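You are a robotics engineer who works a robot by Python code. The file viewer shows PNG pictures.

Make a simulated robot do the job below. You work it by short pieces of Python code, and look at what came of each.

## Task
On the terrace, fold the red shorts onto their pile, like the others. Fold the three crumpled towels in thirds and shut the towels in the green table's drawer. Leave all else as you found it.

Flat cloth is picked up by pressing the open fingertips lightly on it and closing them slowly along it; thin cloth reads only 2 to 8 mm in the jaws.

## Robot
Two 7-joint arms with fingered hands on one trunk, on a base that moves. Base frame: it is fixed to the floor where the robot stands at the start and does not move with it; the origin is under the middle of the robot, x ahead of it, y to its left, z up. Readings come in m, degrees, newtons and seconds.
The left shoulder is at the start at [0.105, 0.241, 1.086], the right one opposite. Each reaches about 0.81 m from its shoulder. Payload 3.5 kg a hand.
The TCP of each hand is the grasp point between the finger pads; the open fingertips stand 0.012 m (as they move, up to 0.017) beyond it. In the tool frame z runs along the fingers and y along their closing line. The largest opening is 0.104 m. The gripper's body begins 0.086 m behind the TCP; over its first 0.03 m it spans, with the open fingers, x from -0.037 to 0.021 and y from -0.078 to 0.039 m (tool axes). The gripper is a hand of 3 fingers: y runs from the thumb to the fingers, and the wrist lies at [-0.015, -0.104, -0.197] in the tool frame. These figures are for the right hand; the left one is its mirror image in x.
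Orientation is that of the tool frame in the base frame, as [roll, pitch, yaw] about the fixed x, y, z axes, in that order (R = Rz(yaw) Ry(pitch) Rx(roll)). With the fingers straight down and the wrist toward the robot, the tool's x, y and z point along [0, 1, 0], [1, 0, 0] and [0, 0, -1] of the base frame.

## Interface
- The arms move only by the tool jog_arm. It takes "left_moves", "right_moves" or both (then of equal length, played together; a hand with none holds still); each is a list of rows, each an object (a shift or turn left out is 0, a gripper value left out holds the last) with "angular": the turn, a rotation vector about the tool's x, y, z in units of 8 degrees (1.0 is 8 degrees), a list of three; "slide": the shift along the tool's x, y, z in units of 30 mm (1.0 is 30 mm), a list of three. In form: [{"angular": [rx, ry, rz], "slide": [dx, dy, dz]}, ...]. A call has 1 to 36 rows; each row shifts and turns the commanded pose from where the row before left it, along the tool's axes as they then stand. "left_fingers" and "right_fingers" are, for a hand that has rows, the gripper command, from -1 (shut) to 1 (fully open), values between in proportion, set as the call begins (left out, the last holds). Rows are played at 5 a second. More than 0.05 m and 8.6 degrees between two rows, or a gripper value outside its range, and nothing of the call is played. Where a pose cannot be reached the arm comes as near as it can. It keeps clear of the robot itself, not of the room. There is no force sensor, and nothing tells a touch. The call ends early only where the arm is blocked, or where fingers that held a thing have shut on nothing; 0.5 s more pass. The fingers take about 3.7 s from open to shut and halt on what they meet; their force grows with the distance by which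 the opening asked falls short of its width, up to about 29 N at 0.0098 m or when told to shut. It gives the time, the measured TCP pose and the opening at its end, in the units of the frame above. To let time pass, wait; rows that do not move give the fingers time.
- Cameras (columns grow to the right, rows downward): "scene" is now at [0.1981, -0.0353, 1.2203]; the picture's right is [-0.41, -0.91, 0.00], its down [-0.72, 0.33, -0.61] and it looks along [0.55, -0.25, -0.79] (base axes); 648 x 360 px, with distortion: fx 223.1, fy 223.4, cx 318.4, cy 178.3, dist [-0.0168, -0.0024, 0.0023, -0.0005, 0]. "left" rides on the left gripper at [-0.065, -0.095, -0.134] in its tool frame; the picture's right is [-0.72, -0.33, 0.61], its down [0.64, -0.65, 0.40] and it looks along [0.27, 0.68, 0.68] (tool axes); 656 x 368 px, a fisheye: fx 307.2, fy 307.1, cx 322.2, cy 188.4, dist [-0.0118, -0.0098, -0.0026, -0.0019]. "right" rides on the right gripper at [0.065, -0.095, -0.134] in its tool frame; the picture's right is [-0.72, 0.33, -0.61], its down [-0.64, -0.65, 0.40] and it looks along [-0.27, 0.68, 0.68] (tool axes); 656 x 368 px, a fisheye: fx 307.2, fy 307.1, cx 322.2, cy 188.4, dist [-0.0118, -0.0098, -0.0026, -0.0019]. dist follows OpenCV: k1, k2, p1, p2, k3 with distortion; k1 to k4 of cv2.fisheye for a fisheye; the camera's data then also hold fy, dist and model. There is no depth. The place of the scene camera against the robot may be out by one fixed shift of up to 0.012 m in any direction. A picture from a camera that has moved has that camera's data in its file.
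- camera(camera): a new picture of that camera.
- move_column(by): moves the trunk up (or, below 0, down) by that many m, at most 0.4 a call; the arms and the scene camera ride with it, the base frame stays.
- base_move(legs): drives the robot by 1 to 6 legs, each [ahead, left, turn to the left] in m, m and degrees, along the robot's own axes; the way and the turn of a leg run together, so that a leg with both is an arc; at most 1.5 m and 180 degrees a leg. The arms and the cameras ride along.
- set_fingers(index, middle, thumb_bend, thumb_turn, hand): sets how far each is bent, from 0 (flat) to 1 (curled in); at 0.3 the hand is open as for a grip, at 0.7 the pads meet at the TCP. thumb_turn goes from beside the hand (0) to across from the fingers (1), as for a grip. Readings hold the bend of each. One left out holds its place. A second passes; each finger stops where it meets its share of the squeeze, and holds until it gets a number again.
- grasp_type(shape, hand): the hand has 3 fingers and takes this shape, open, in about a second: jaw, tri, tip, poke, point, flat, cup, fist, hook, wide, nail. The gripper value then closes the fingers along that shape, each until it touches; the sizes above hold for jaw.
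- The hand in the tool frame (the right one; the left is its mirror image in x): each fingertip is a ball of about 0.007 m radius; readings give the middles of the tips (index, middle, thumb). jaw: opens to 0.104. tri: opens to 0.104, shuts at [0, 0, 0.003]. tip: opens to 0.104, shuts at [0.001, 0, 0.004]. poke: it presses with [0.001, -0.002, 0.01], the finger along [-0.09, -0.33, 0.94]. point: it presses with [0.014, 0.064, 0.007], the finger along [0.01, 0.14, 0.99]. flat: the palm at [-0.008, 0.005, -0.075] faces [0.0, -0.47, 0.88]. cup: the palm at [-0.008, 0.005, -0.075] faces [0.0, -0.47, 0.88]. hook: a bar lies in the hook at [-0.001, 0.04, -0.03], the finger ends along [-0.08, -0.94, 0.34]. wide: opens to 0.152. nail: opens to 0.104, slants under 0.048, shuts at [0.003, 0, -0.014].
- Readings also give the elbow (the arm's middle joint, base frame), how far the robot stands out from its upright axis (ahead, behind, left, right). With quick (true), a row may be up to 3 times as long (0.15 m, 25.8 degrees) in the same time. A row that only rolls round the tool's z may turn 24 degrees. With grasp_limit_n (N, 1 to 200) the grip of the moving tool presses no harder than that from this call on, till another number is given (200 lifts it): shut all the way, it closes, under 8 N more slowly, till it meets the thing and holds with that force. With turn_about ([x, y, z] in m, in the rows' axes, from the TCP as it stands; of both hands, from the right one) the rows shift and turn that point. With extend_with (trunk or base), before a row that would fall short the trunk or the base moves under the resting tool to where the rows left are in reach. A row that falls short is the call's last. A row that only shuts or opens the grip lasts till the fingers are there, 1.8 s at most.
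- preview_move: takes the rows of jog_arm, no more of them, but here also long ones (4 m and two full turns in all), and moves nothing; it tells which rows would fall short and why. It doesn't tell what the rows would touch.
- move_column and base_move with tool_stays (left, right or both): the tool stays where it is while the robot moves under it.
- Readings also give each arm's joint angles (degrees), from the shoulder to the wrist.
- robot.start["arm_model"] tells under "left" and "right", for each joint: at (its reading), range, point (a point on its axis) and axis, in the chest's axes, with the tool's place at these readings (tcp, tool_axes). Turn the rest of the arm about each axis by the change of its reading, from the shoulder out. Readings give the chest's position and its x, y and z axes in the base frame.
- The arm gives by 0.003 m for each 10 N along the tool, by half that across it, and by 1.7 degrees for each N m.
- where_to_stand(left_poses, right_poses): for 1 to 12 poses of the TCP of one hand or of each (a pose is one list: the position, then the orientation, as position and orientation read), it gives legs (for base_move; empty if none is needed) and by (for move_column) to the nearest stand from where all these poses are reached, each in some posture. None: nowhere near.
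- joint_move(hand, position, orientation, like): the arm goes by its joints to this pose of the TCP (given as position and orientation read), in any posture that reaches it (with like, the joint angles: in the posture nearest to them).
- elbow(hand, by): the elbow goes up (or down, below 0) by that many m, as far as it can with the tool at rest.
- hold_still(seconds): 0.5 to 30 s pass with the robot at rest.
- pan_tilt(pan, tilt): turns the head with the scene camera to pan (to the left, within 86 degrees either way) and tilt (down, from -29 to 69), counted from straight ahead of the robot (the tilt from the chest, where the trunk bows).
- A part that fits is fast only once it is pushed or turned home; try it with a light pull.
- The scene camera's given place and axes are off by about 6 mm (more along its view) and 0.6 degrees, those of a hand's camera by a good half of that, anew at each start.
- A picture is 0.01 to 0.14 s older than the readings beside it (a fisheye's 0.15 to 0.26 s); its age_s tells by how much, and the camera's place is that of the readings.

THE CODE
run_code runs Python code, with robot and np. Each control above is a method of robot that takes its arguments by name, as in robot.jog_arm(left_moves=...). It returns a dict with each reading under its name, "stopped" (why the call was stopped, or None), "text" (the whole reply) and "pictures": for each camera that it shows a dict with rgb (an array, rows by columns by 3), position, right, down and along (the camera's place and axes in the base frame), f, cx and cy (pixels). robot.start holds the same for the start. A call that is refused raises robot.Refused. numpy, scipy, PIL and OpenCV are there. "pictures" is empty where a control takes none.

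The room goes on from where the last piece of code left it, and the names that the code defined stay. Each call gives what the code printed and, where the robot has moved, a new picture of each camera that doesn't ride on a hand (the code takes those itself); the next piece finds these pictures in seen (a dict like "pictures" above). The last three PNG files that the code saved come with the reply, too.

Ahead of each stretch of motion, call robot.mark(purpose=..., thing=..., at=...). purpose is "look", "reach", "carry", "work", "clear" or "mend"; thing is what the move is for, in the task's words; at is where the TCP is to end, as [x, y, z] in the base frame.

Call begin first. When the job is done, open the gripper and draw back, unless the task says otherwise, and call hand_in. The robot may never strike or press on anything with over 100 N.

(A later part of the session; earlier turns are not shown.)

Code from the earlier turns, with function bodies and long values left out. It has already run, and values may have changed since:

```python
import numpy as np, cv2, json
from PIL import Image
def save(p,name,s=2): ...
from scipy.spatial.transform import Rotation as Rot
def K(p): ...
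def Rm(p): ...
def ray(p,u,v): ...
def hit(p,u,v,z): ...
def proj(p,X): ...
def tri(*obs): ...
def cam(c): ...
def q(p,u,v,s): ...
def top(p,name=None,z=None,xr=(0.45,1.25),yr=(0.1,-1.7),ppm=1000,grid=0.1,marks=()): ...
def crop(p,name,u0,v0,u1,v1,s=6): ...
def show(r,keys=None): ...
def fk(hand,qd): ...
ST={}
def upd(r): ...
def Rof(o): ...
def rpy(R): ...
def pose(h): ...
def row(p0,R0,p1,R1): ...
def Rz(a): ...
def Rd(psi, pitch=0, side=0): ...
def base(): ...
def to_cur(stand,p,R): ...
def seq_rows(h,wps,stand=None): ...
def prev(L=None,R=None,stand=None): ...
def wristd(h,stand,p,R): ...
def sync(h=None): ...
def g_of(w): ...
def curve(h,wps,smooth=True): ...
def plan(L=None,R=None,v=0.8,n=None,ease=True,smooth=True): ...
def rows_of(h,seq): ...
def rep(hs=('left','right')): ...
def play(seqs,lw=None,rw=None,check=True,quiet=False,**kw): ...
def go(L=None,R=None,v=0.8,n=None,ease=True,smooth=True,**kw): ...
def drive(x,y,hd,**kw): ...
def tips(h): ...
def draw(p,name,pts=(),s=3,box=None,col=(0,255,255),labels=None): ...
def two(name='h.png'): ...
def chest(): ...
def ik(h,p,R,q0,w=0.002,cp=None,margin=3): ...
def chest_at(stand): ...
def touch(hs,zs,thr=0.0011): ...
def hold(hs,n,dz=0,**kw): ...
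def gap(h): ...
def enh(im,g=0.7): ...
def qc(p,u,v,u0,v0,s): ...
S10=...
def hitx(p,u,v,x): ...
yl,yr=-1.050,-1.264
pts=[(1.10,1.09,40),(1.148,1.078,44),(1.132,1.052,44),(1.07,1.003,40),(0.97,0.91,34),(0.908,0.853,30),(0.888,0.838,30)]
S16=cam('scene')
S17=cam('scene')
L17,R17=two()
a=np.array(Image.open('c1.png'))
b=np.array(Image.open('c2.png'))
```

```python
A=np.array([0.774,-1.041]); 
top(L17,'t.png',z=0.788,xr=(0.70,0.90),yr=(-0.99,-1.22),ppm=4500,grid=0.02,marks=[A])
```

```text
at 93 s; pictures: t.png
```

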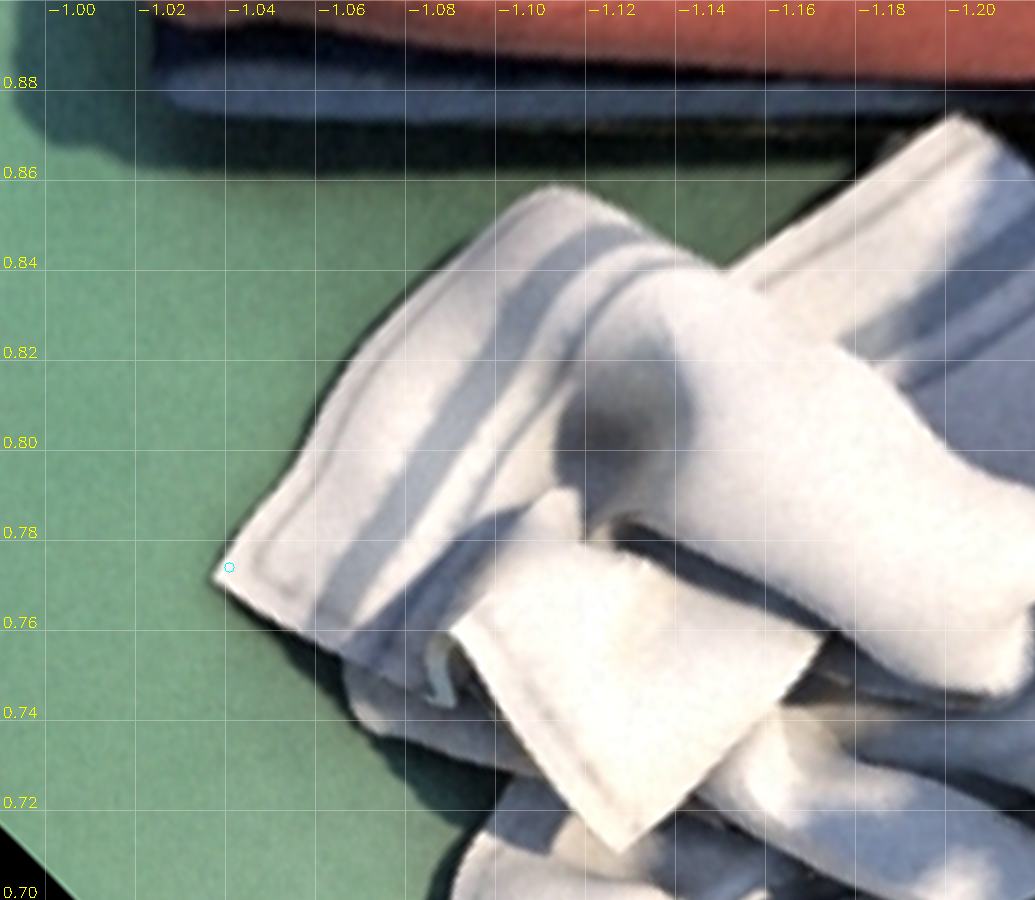

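```python
def uvec(a): return np.array([np.cos(np.radians(a)),np.sin(np.radians(a))])
PL=np.array([0.772,-1.038])+0.030*uvec(-31)+0.017*uvec(-121); print(PL)
robot.mark(purpose='reach',thing='white towel (corner)',at=[*PL,0.794])
RL=Rd(-17,3)
r=go(L=[([*(PL+[0,0.01]),0.86],RL),([*PL,0.82],RL),([*PL,0.797],RL)],v=0.65,lw=0.036)
print(touch(['left'],[0.7945,0.7925],thr=0.0014))
L18=cam('left'); save(L18,'a.png')
```

```text
[ 0.78895937 -1.06802299]
left [ 0.7888 -1.0671  0.7964] [176.8, -0.1, 72.9] w 0.0367 err mm [-0.2  0.9 -0.6] elbow [0.667, -0.74, 0.996] q [83.6, 37.0, -90.6, 129.2, 30.2, -80.7, 78.3]
left 0.7945 err [0.2 0.8 0.8] rot [-0.2  0.1  0. ] [0.57, 0.57, 0.58, 1.0] 0.0348
left 0.7925 err [0.3 0.6 2.2] rot [-0.2  0.  -0. ] [0.57, 0.57, 0.57, 1.0] 0.035
{'left'}
at 96 s; pictures: scene, a.png
```

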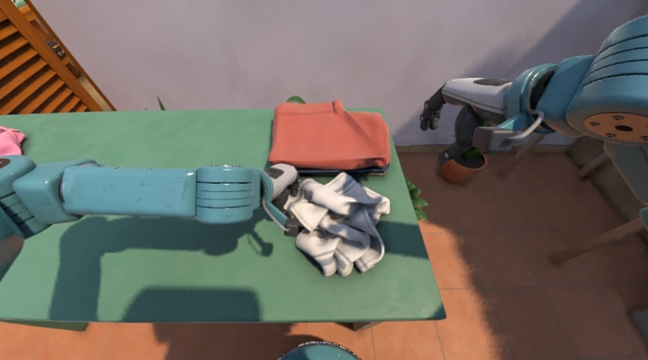

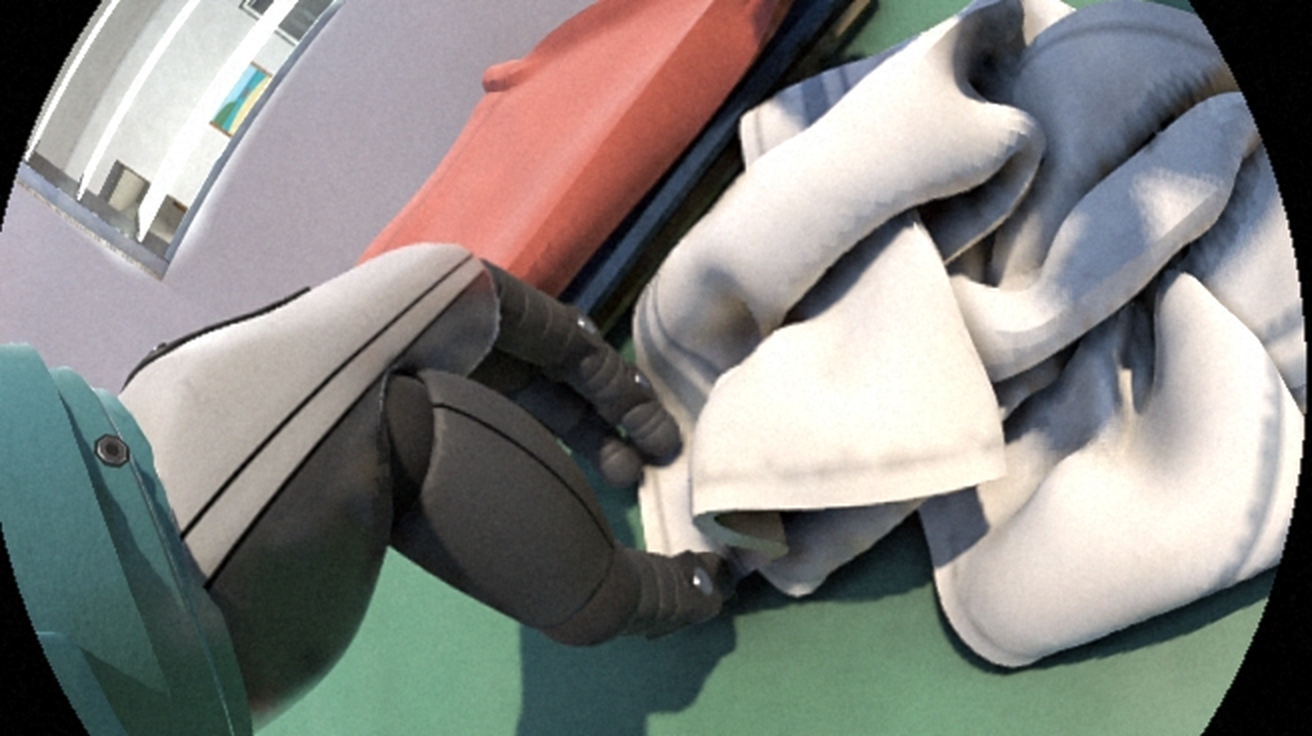

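```python
hold(['left'],8,lw=0); print(gap('left'),ST['left_fingertips'])
L18=cam('left'); save(L18,'a.png')
if gap('left')>0.0095:
    robot.mark(purpose='work',thing='white towel (draw the hem straight)',at=[0.74,-0.80,0.83])
    go(L=[([0.785,-1.05,0.82],Rd(-20,3)),([0.765,-0.96,0.83],Rd(-30,3))],v=0.45); print(gap('left'))
    S19=cam('scene'); crop(S19,'s.png',180,100,460,320,6); L19,R19=two()
```

```text
left [ 0.7894 -1.0676  0.7952] [176.8, 0.2, 72.9] w 0.0 err mm [0.4 0.4 2.7] elbow [0.666, -0.739, 0.995] q [83.3, 37.1, -90.5, 128.9, 30.1, -80.2, 78.2]
0.0134 [[-0.006, 0.0046, 0.005], [0.0111, 0.0044, 0.004], [0.0003, -0.0089, 0.0035]]
left [ 0.7651 -0.9586  0.83  ] [176.8, 0.3, 60.0] w 0.0 err mm [0.1 1.4 0. ] elbow [0.563, -0.631, 1.047] q [88.1, 67.3, -88.6, 139.2, 45.4, -58.0, 52.5]
0.013
at 102 s; pictures: scene, a.png, s.png, h.png
```

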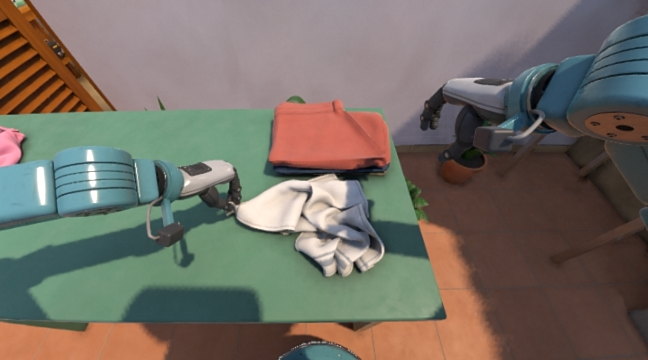

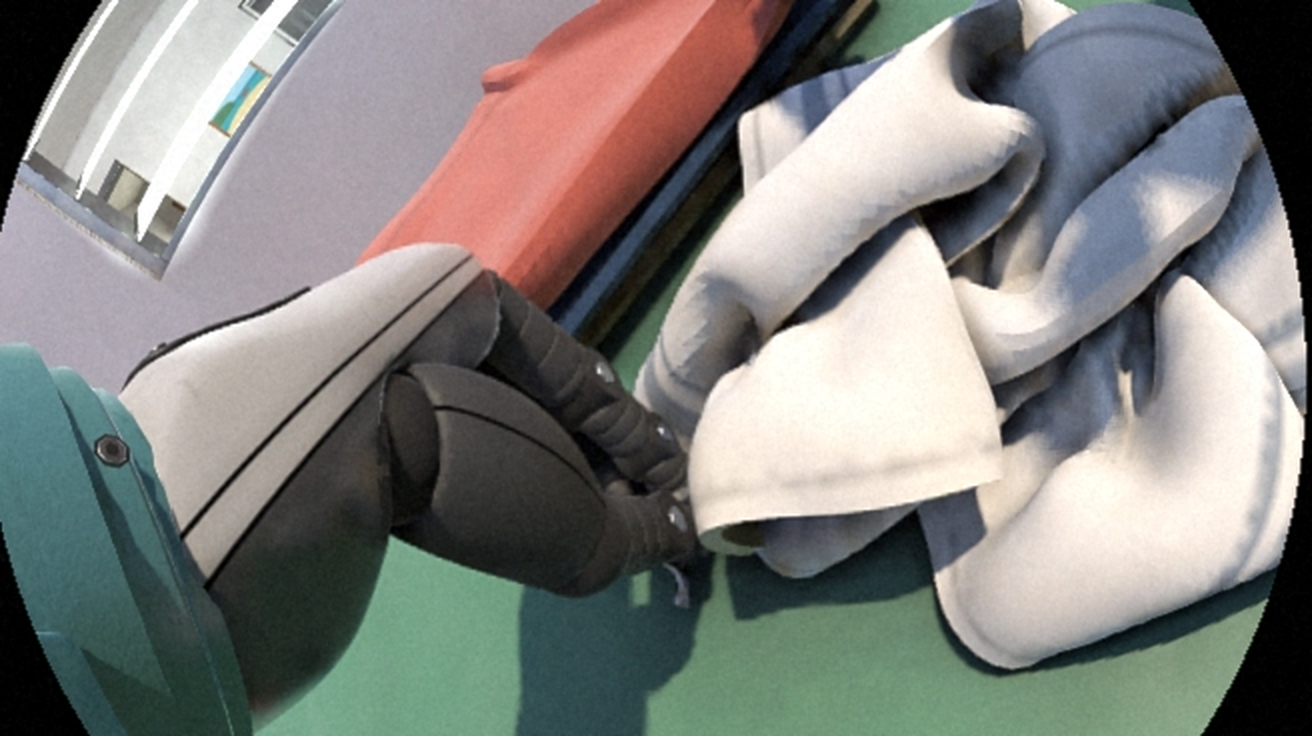

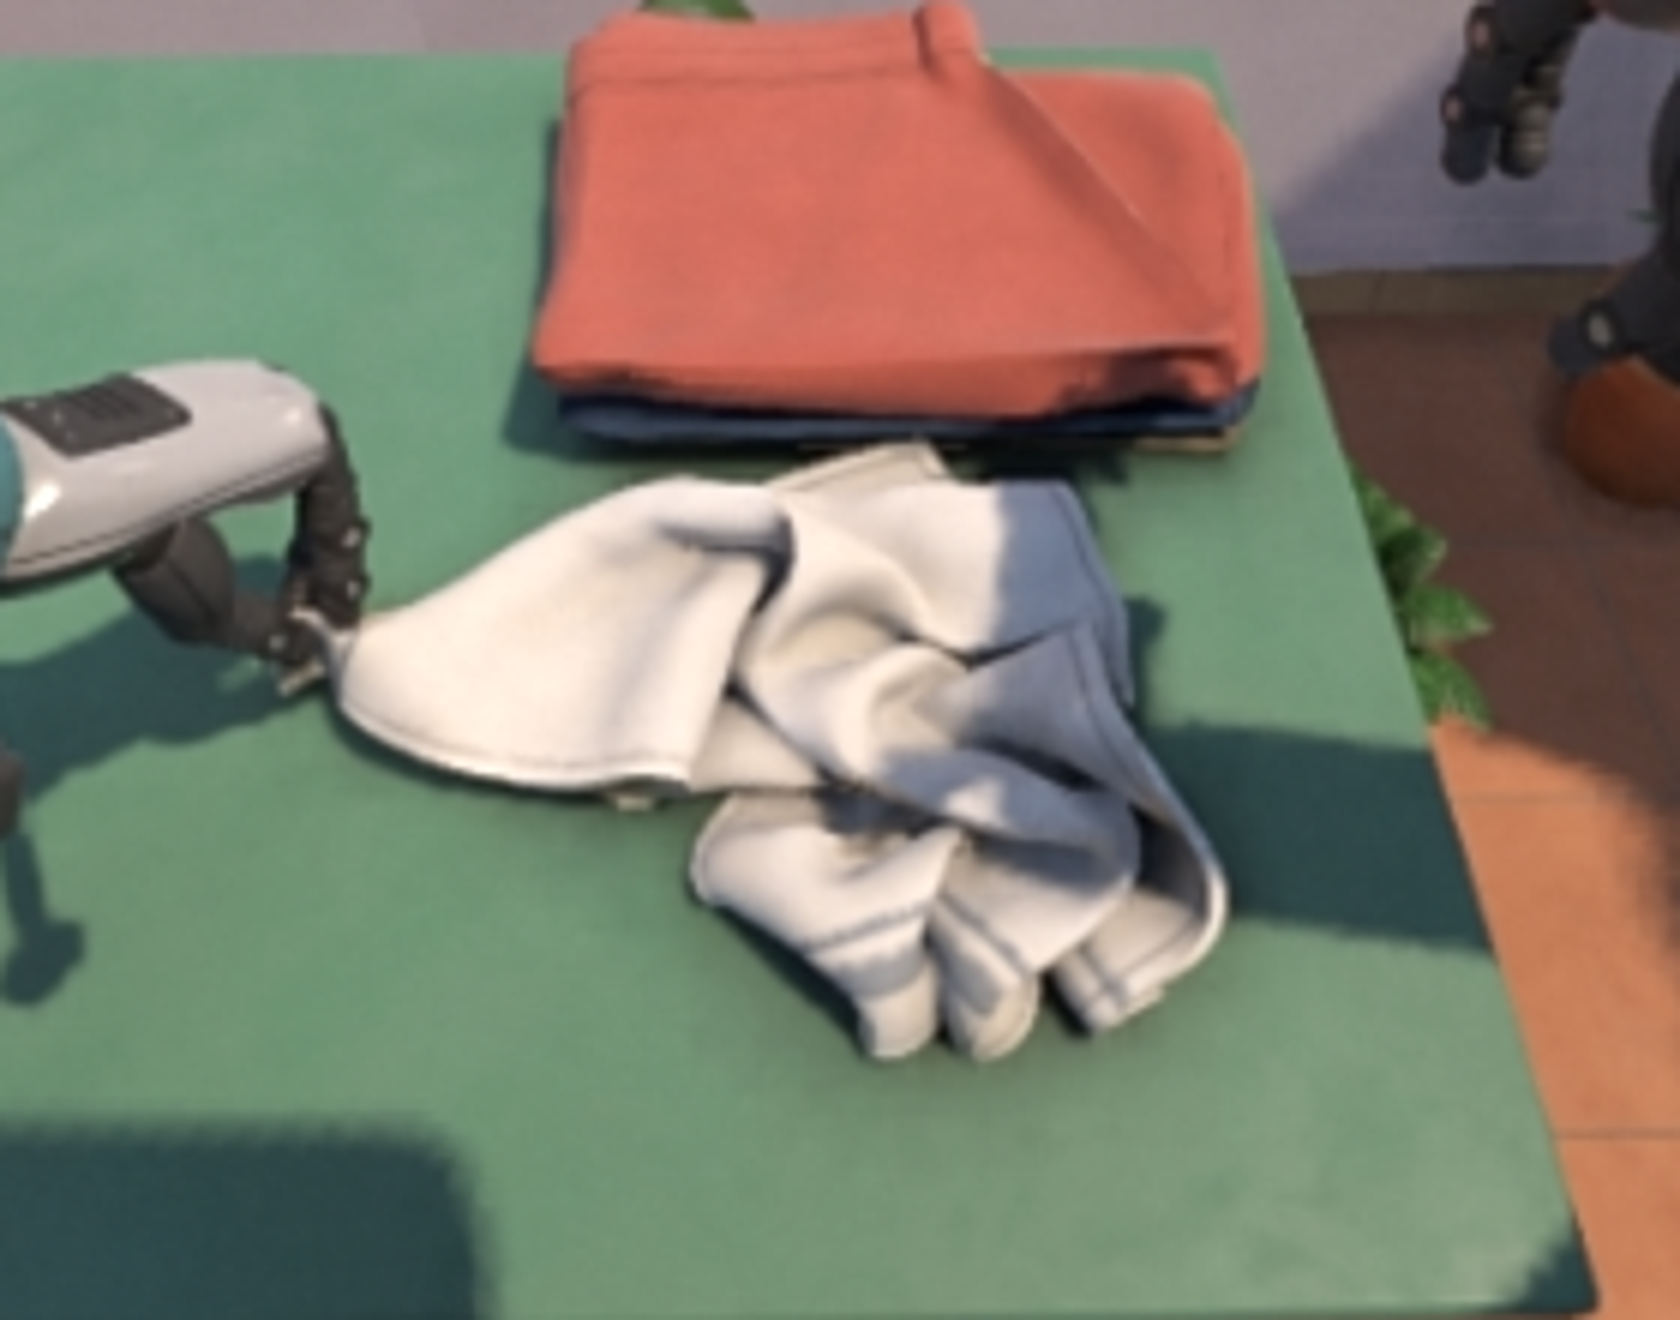

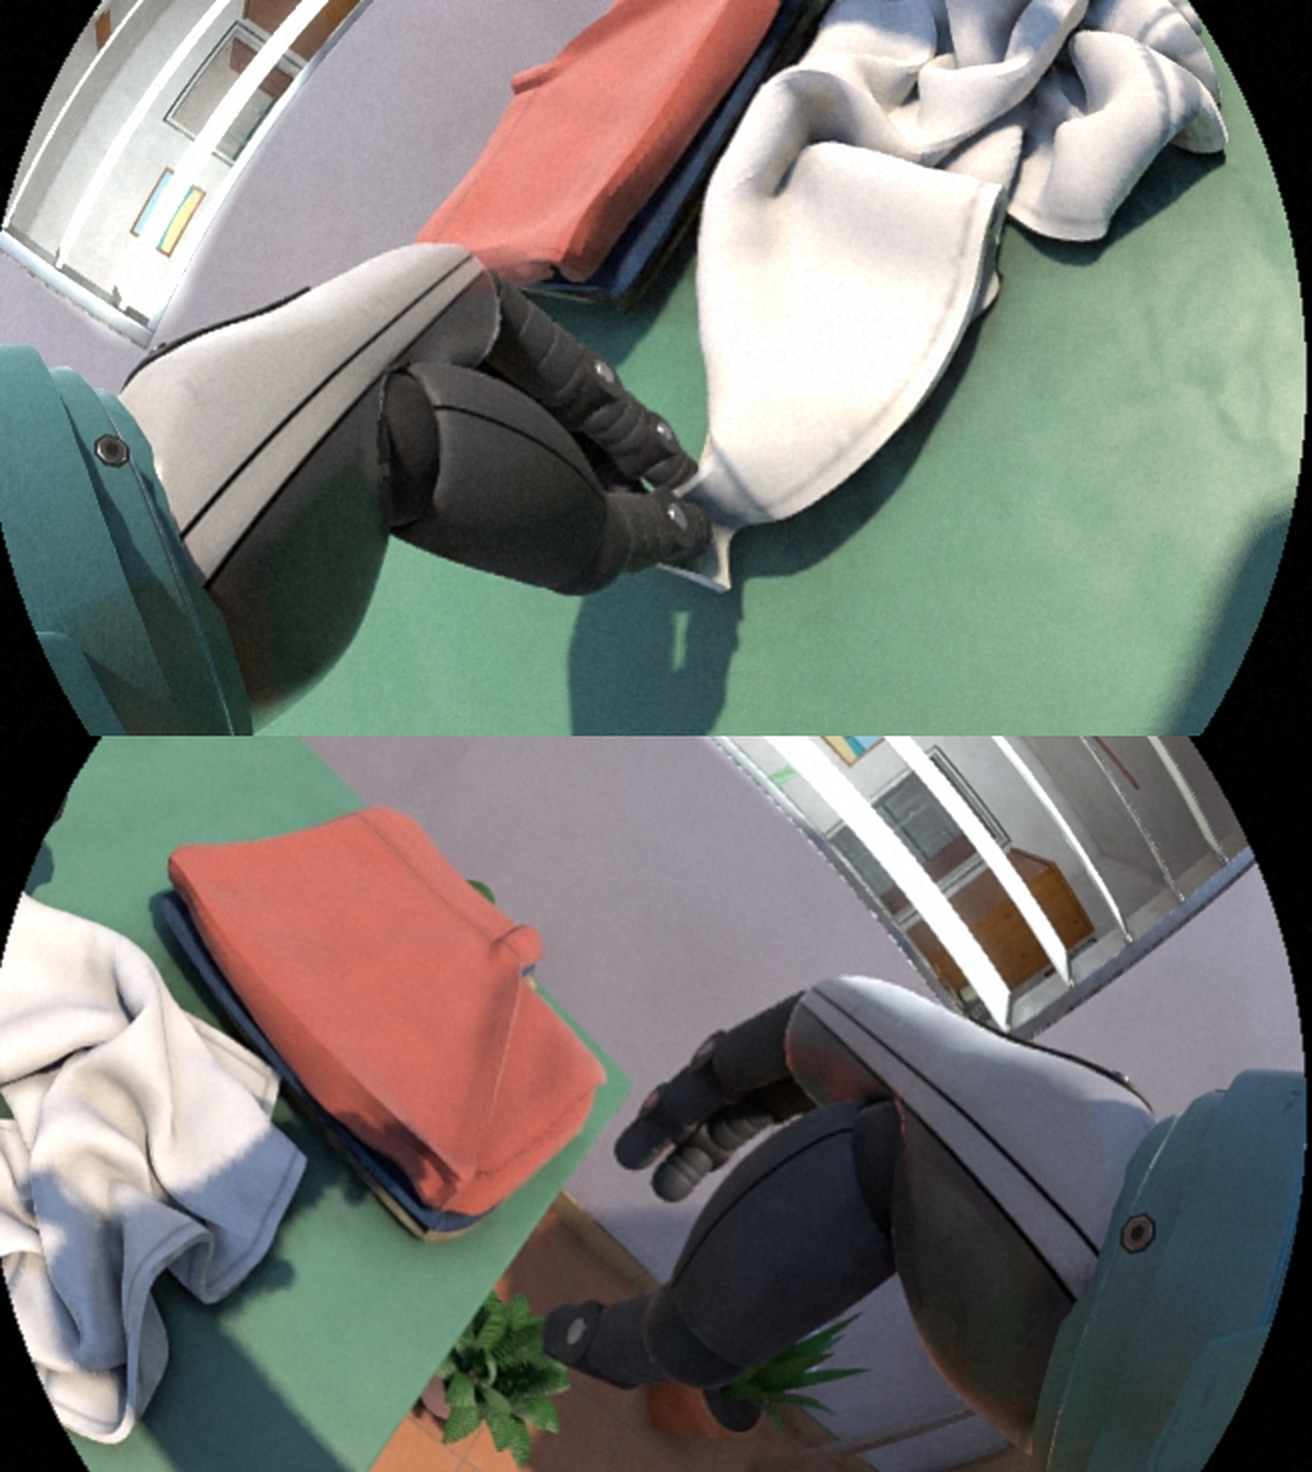

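```python
robot.mark(purpose='carry',thing='white towel (to the free middle of the table)',at=[0.81,-0.70,0.835])
go(L=[([0.81,-0.93,0.835],Rd(-35,3))],v=0.5,quiet=True)
b=base(); drive(b[0],b[1]+0.22,0); print(gap('left'),pose('left')[0],pose('right')[0])
S19=cam('scene'); crop(S19,'s.png',180,100,460,320,6); L19,R19=two()
```

```text
base [ 0.3217 -0.9166 -0.3   ] None
0.0125 [ 0.8114 -0.7103  0.8349] [ 0.7996 -1.1106  0.9707]
at 106 s; pictures: scene, s.png, h.png
```

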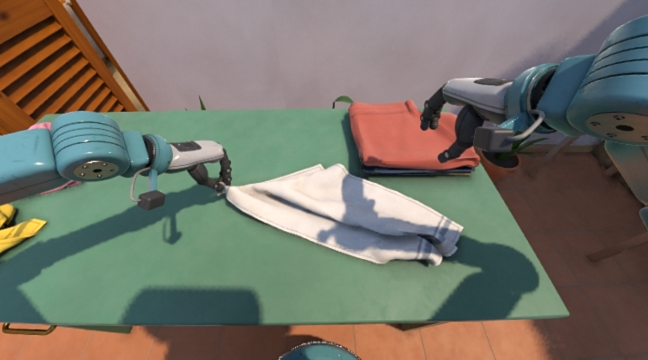

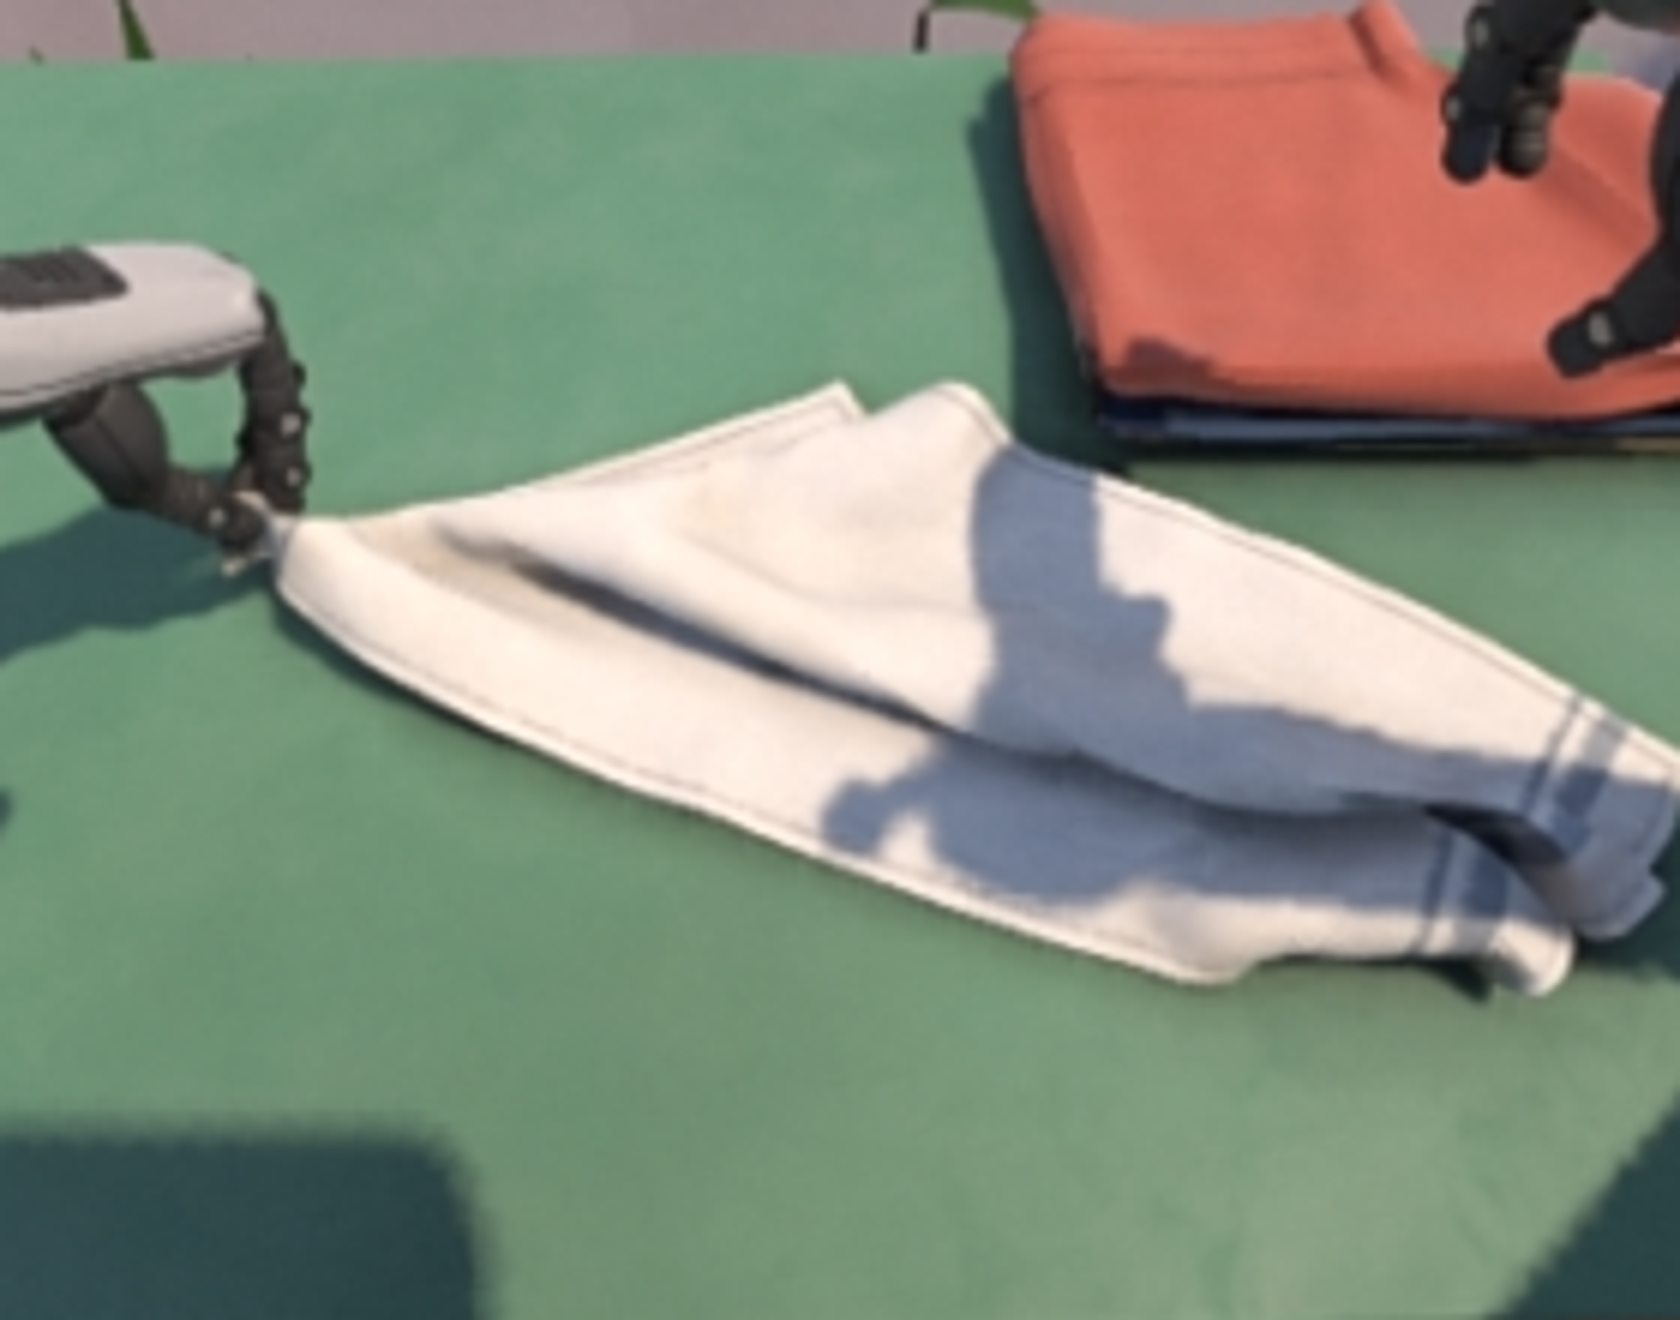

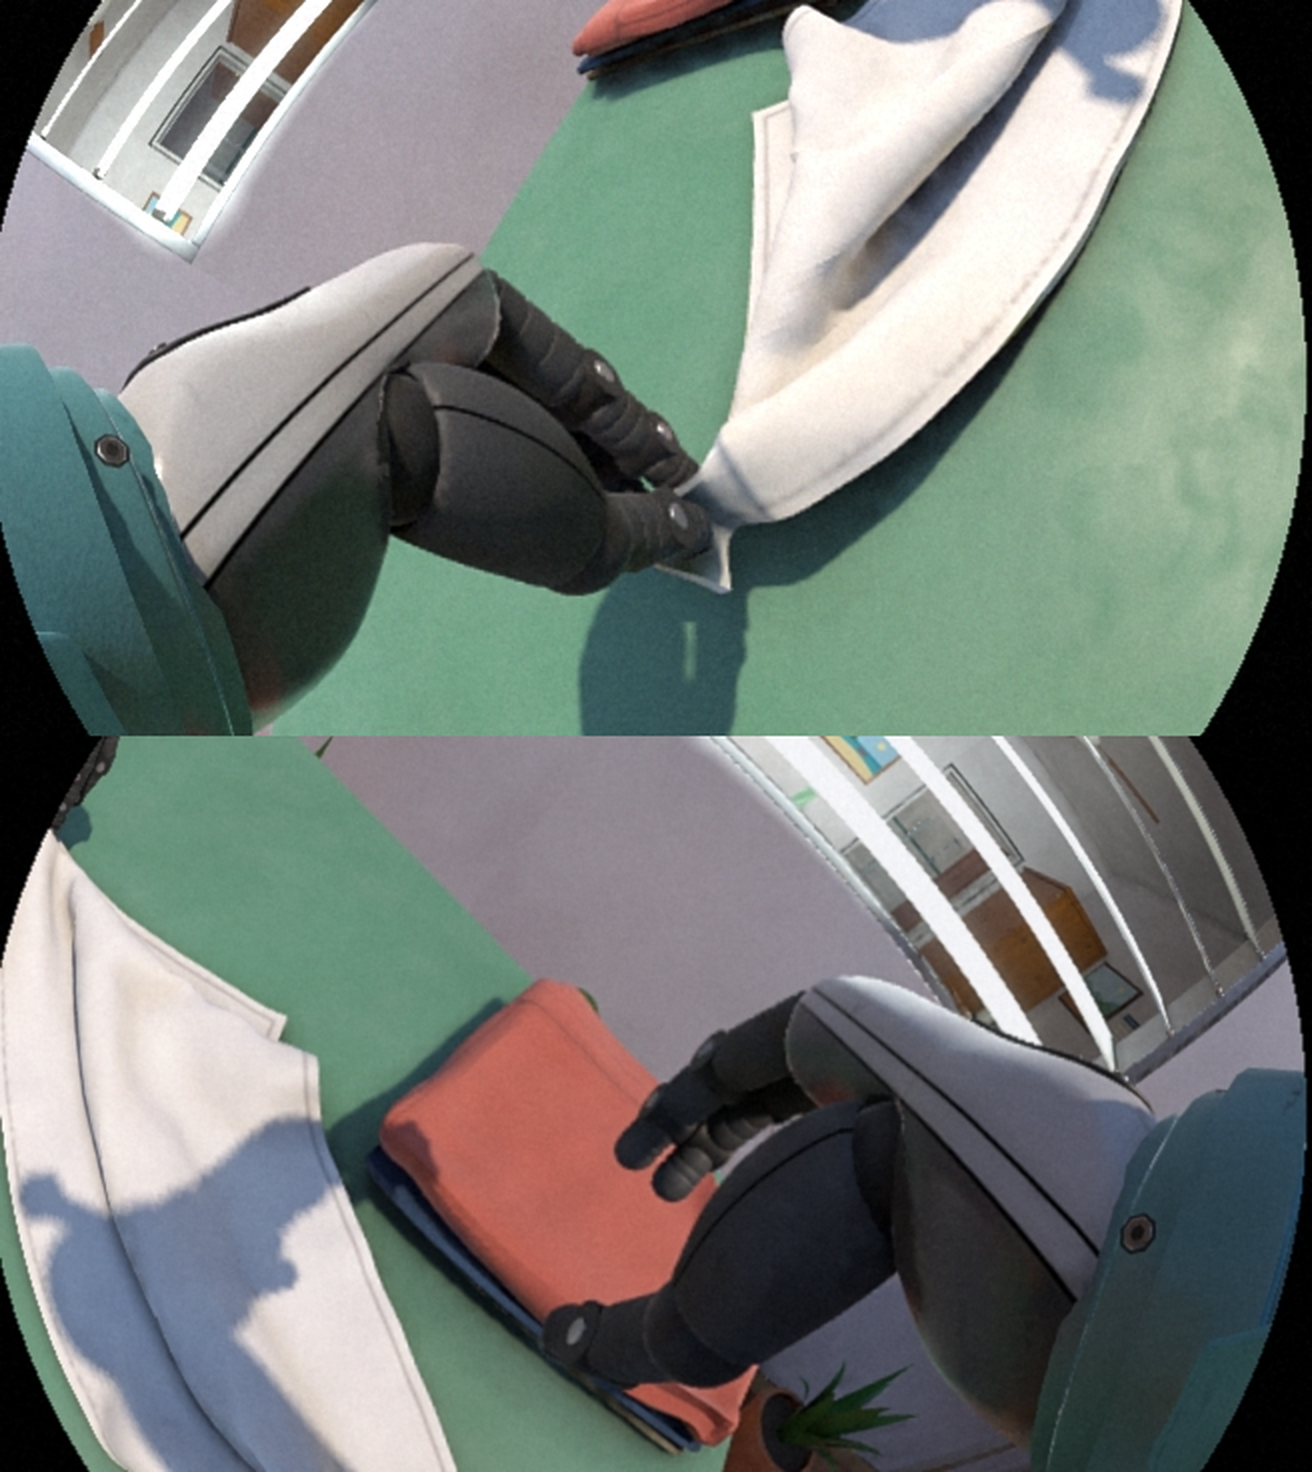

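```python
print('B',tri(qc(S19,843,380,180,100,6),q(L19,752,112,2),q(R19,288,1015-736,2)),tri(q(L19,752,112,2),q(R19,288,1015-736,2)))
print('pleat',tri(qc(S19,962,381,180,100,6),q(L19,797,7,2),q(R19,316,1055-736,2)))
top(S19,'t.png',z=0.785,xr=(0.58,1.0),yr=(-0.62,-1.32),ppm=2200,grid=0.05)
top(R19,'t1.png',z=0.785,xr=(0.78,0.96),yr=(-0.80,-1.04),ppm=3800,grid=0.02);top(L19,'t2.png',z=0.785,xr=(0.78,0.96),yr=(-0.80,-1.04),ppm=3800,grid=0.02)
Image.fromarray(enh(np.hstack([np.array(Image.open('t1.png')),np.array(Image.open('t2.png'))]),2.0)).save('c.png'); Image.open('t.png').save('t3.png')
```

```text
B (array([ 0.9088, -0.9221,  0.7907]), [0.0039, 0.0019, 0.0026]) (array([ 0.9073, -0.92  ,  0.7903]), [0.0003, 0.0003])
pleat (array([ 0.8764, -0.9688,  0.8249]), [0.0044, 0.0042, 0.0026])
at 106 s; pictures: t2.png, c.png, t3.png
```

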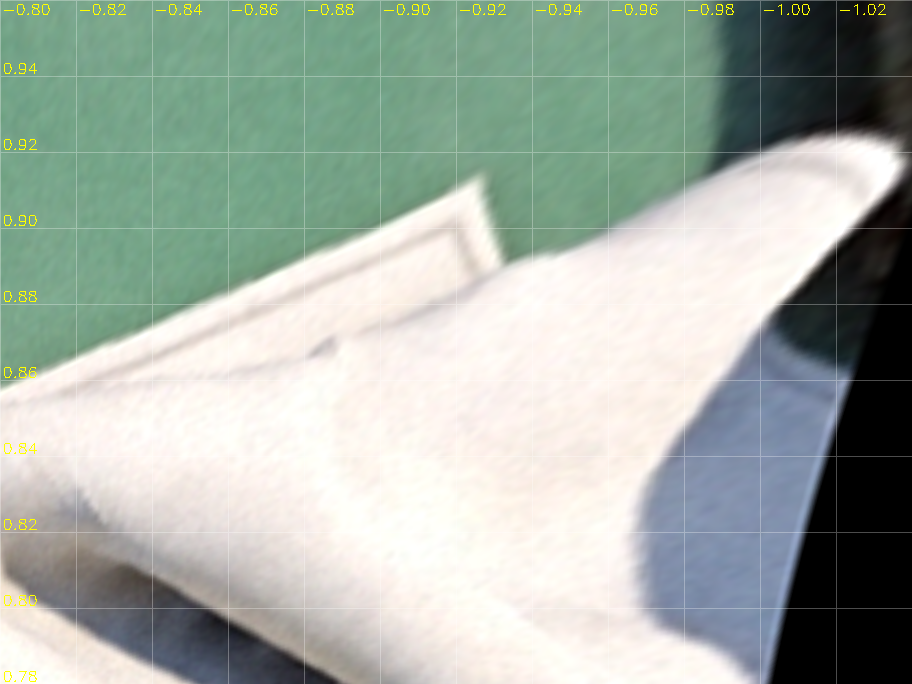

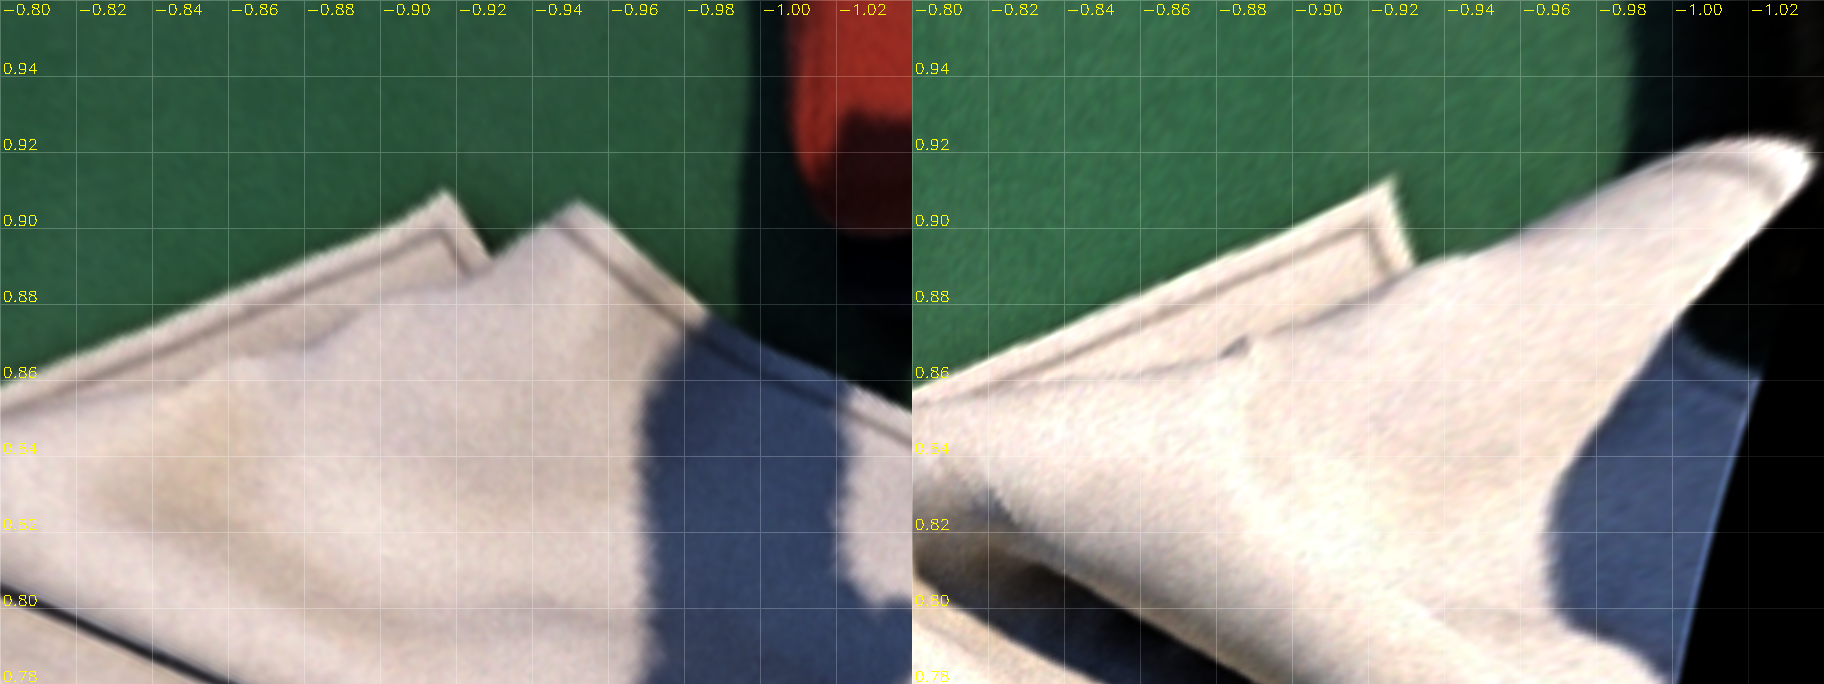

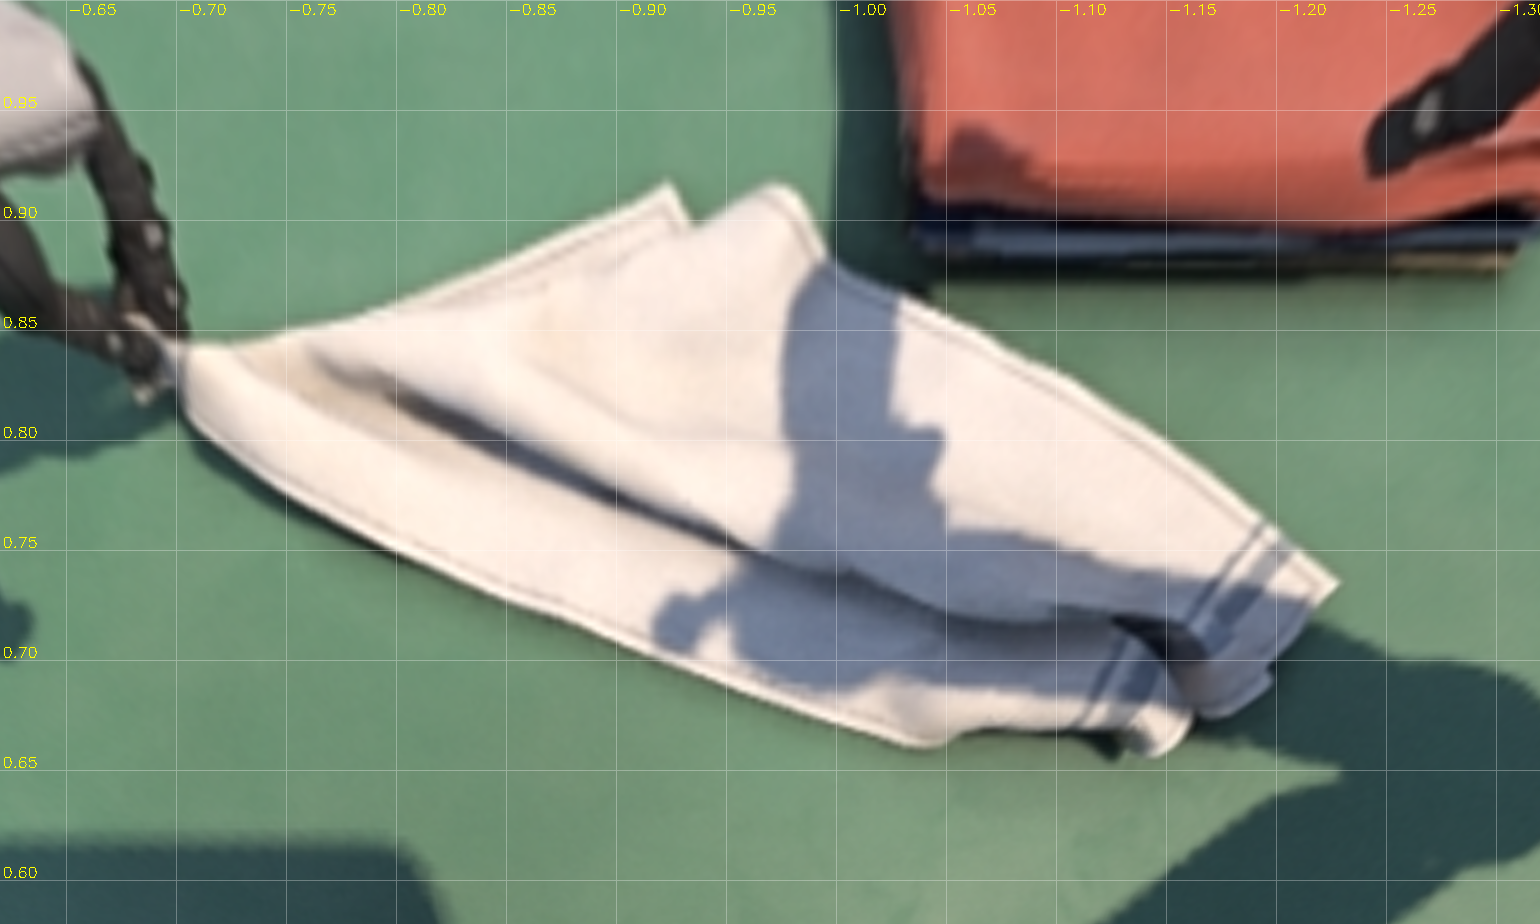

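```python
PR=np.array([0.908,-0.920])+0.031*uvec(114)+0.016*uvec(206); print(PR)
robot.mark(purpose='reach',thing='white towel (second corner)',at=[*PR,0.794])
RR=Rd(96,3)
r=go(R=[([0.875,-0.95,0.91],Rd(75,4)),([PR[0]+0.008,PR[1],0.83],RR),([*PR,0.797],RR)],v=0.7,rw=0.036)
if r: print(touch(['right'],[0.7928],thr=0.0014))
L20,R20=two()
```

```text
[ 0.88101046 -0.89869403]
right [ 0.8818 -0.8981  0.7971] [177.0, 0.2, -174.0] w 0.0374 err mm [0.8 0.6 0.1] elbow [0.693, -1.185, 0.948] q [73.7, 9.1, -54.5, 67.0, 81.5, -76.9, -52.6]
right 0.7928 err [0.5 0.7 2.2] rot [ 0.1 -0.2  0.1] [0.56, 0.57, 0.55, 1.0] 0.0374
{'right'}
at 110 s; pictures: scene, h.png
```

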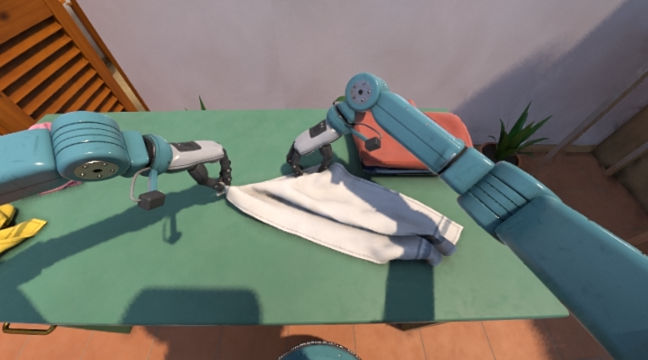

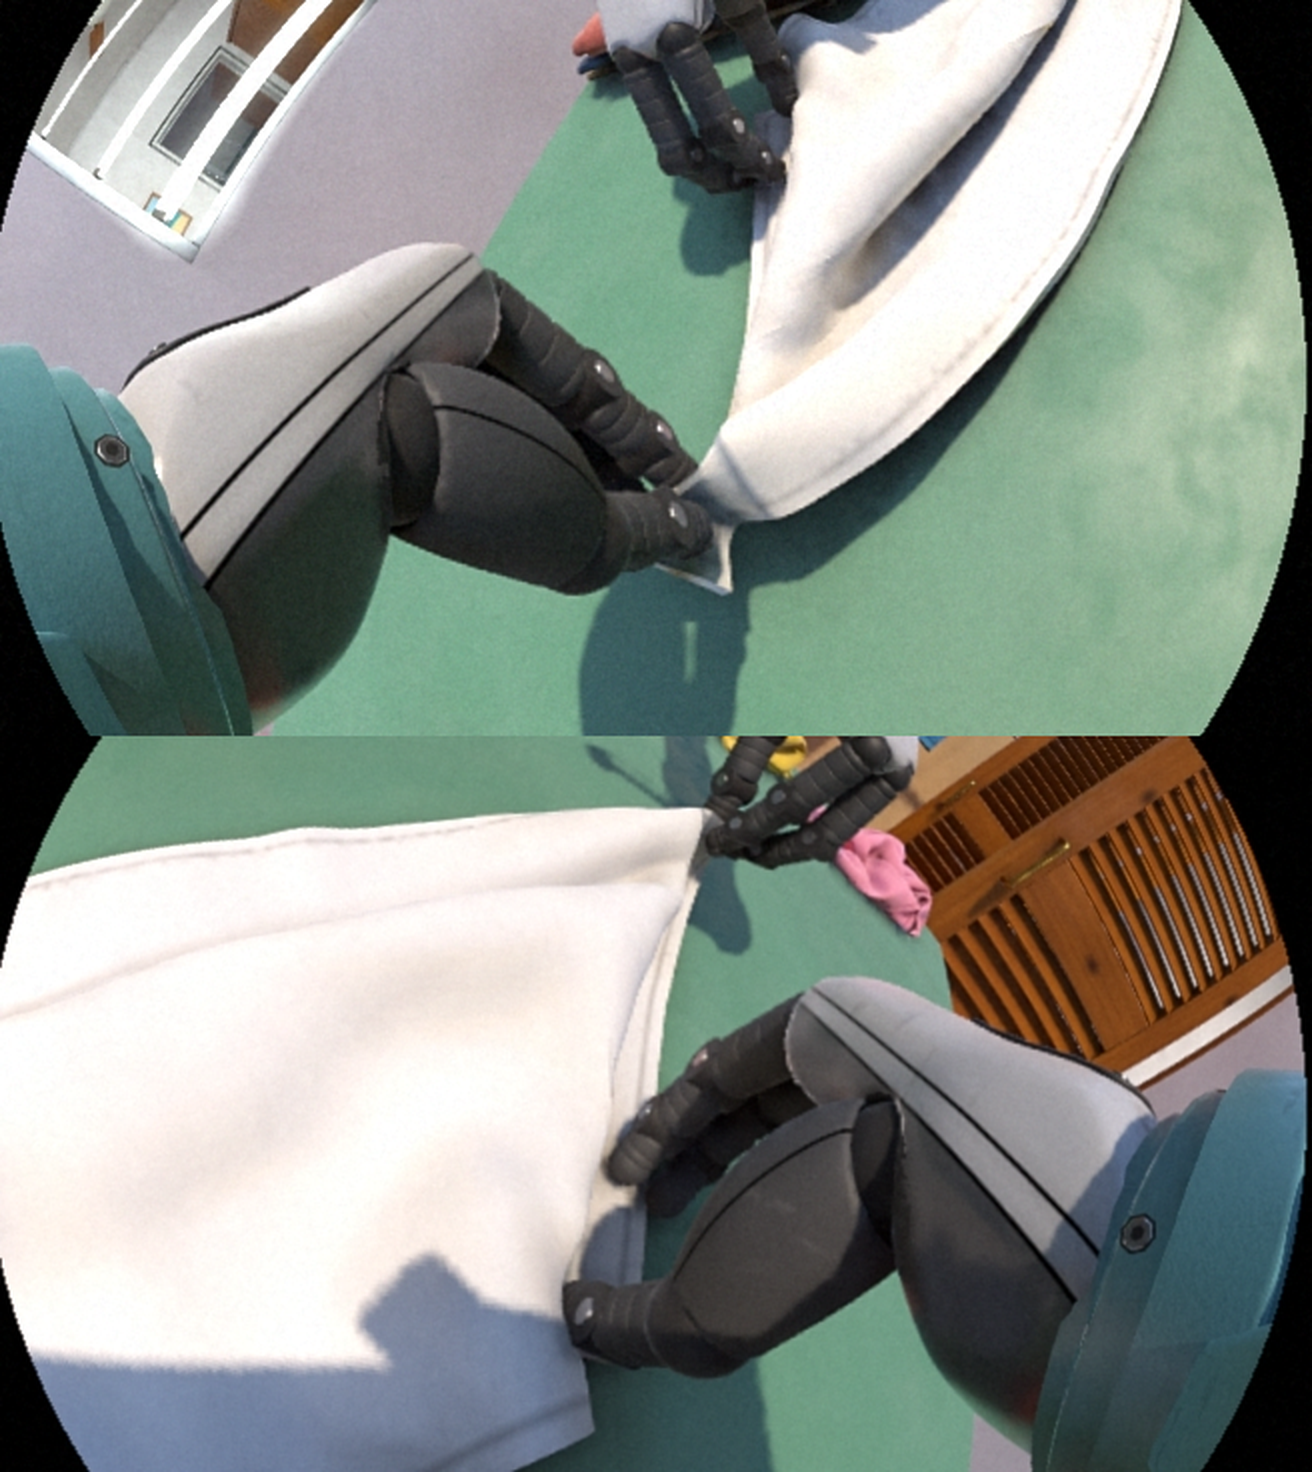

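```python
def Rw(psi,tilt=0,pitch=0): return Rot.from_euler('y',-tilt,degrees=True).as_matrix()@Rd(psi,pitch)
hold(['right'],8,rw=0); print(gap('right'),ST['right_fingertips'])
if gap('right')>0.0095:
    robot.mark(purpose='work',thing='white towel (lift by two corners)',at=[0.80,-0.72,1.32])
    go(L=[([0.82,-0.712,0.87],Rw(-42,2)),([0.83,-0.715,1.0],Rw(-55,12))],R=[([0.875,-0.905,0.86],Rw(88,2)),([0.835,-0.915,1.0],Rw(65,12))],v=0.5); print(gap('left'),gap('right'))
S21=cam('scene'); save(S21,'s.png',3); L21,R21=two()
```

```text
right [ 0.8814 -0.8983  0.7941] [177.1, 0.2, -174.1] w 0.0 err mm [0.4 0.4 1.3] elbow [0.693, -1.185, 0.947] q [73.4, 9.1, -54.6, 67.0, 81.3, -76.7, -52.8]
0.0022 [[0.0065, 0.0039, 0.004], [-0.0072, -0.0002, 0.003], [0.0002, -0.0004, -0.0003]]
at 114 s; pictures: scene, s.png, h.png
```

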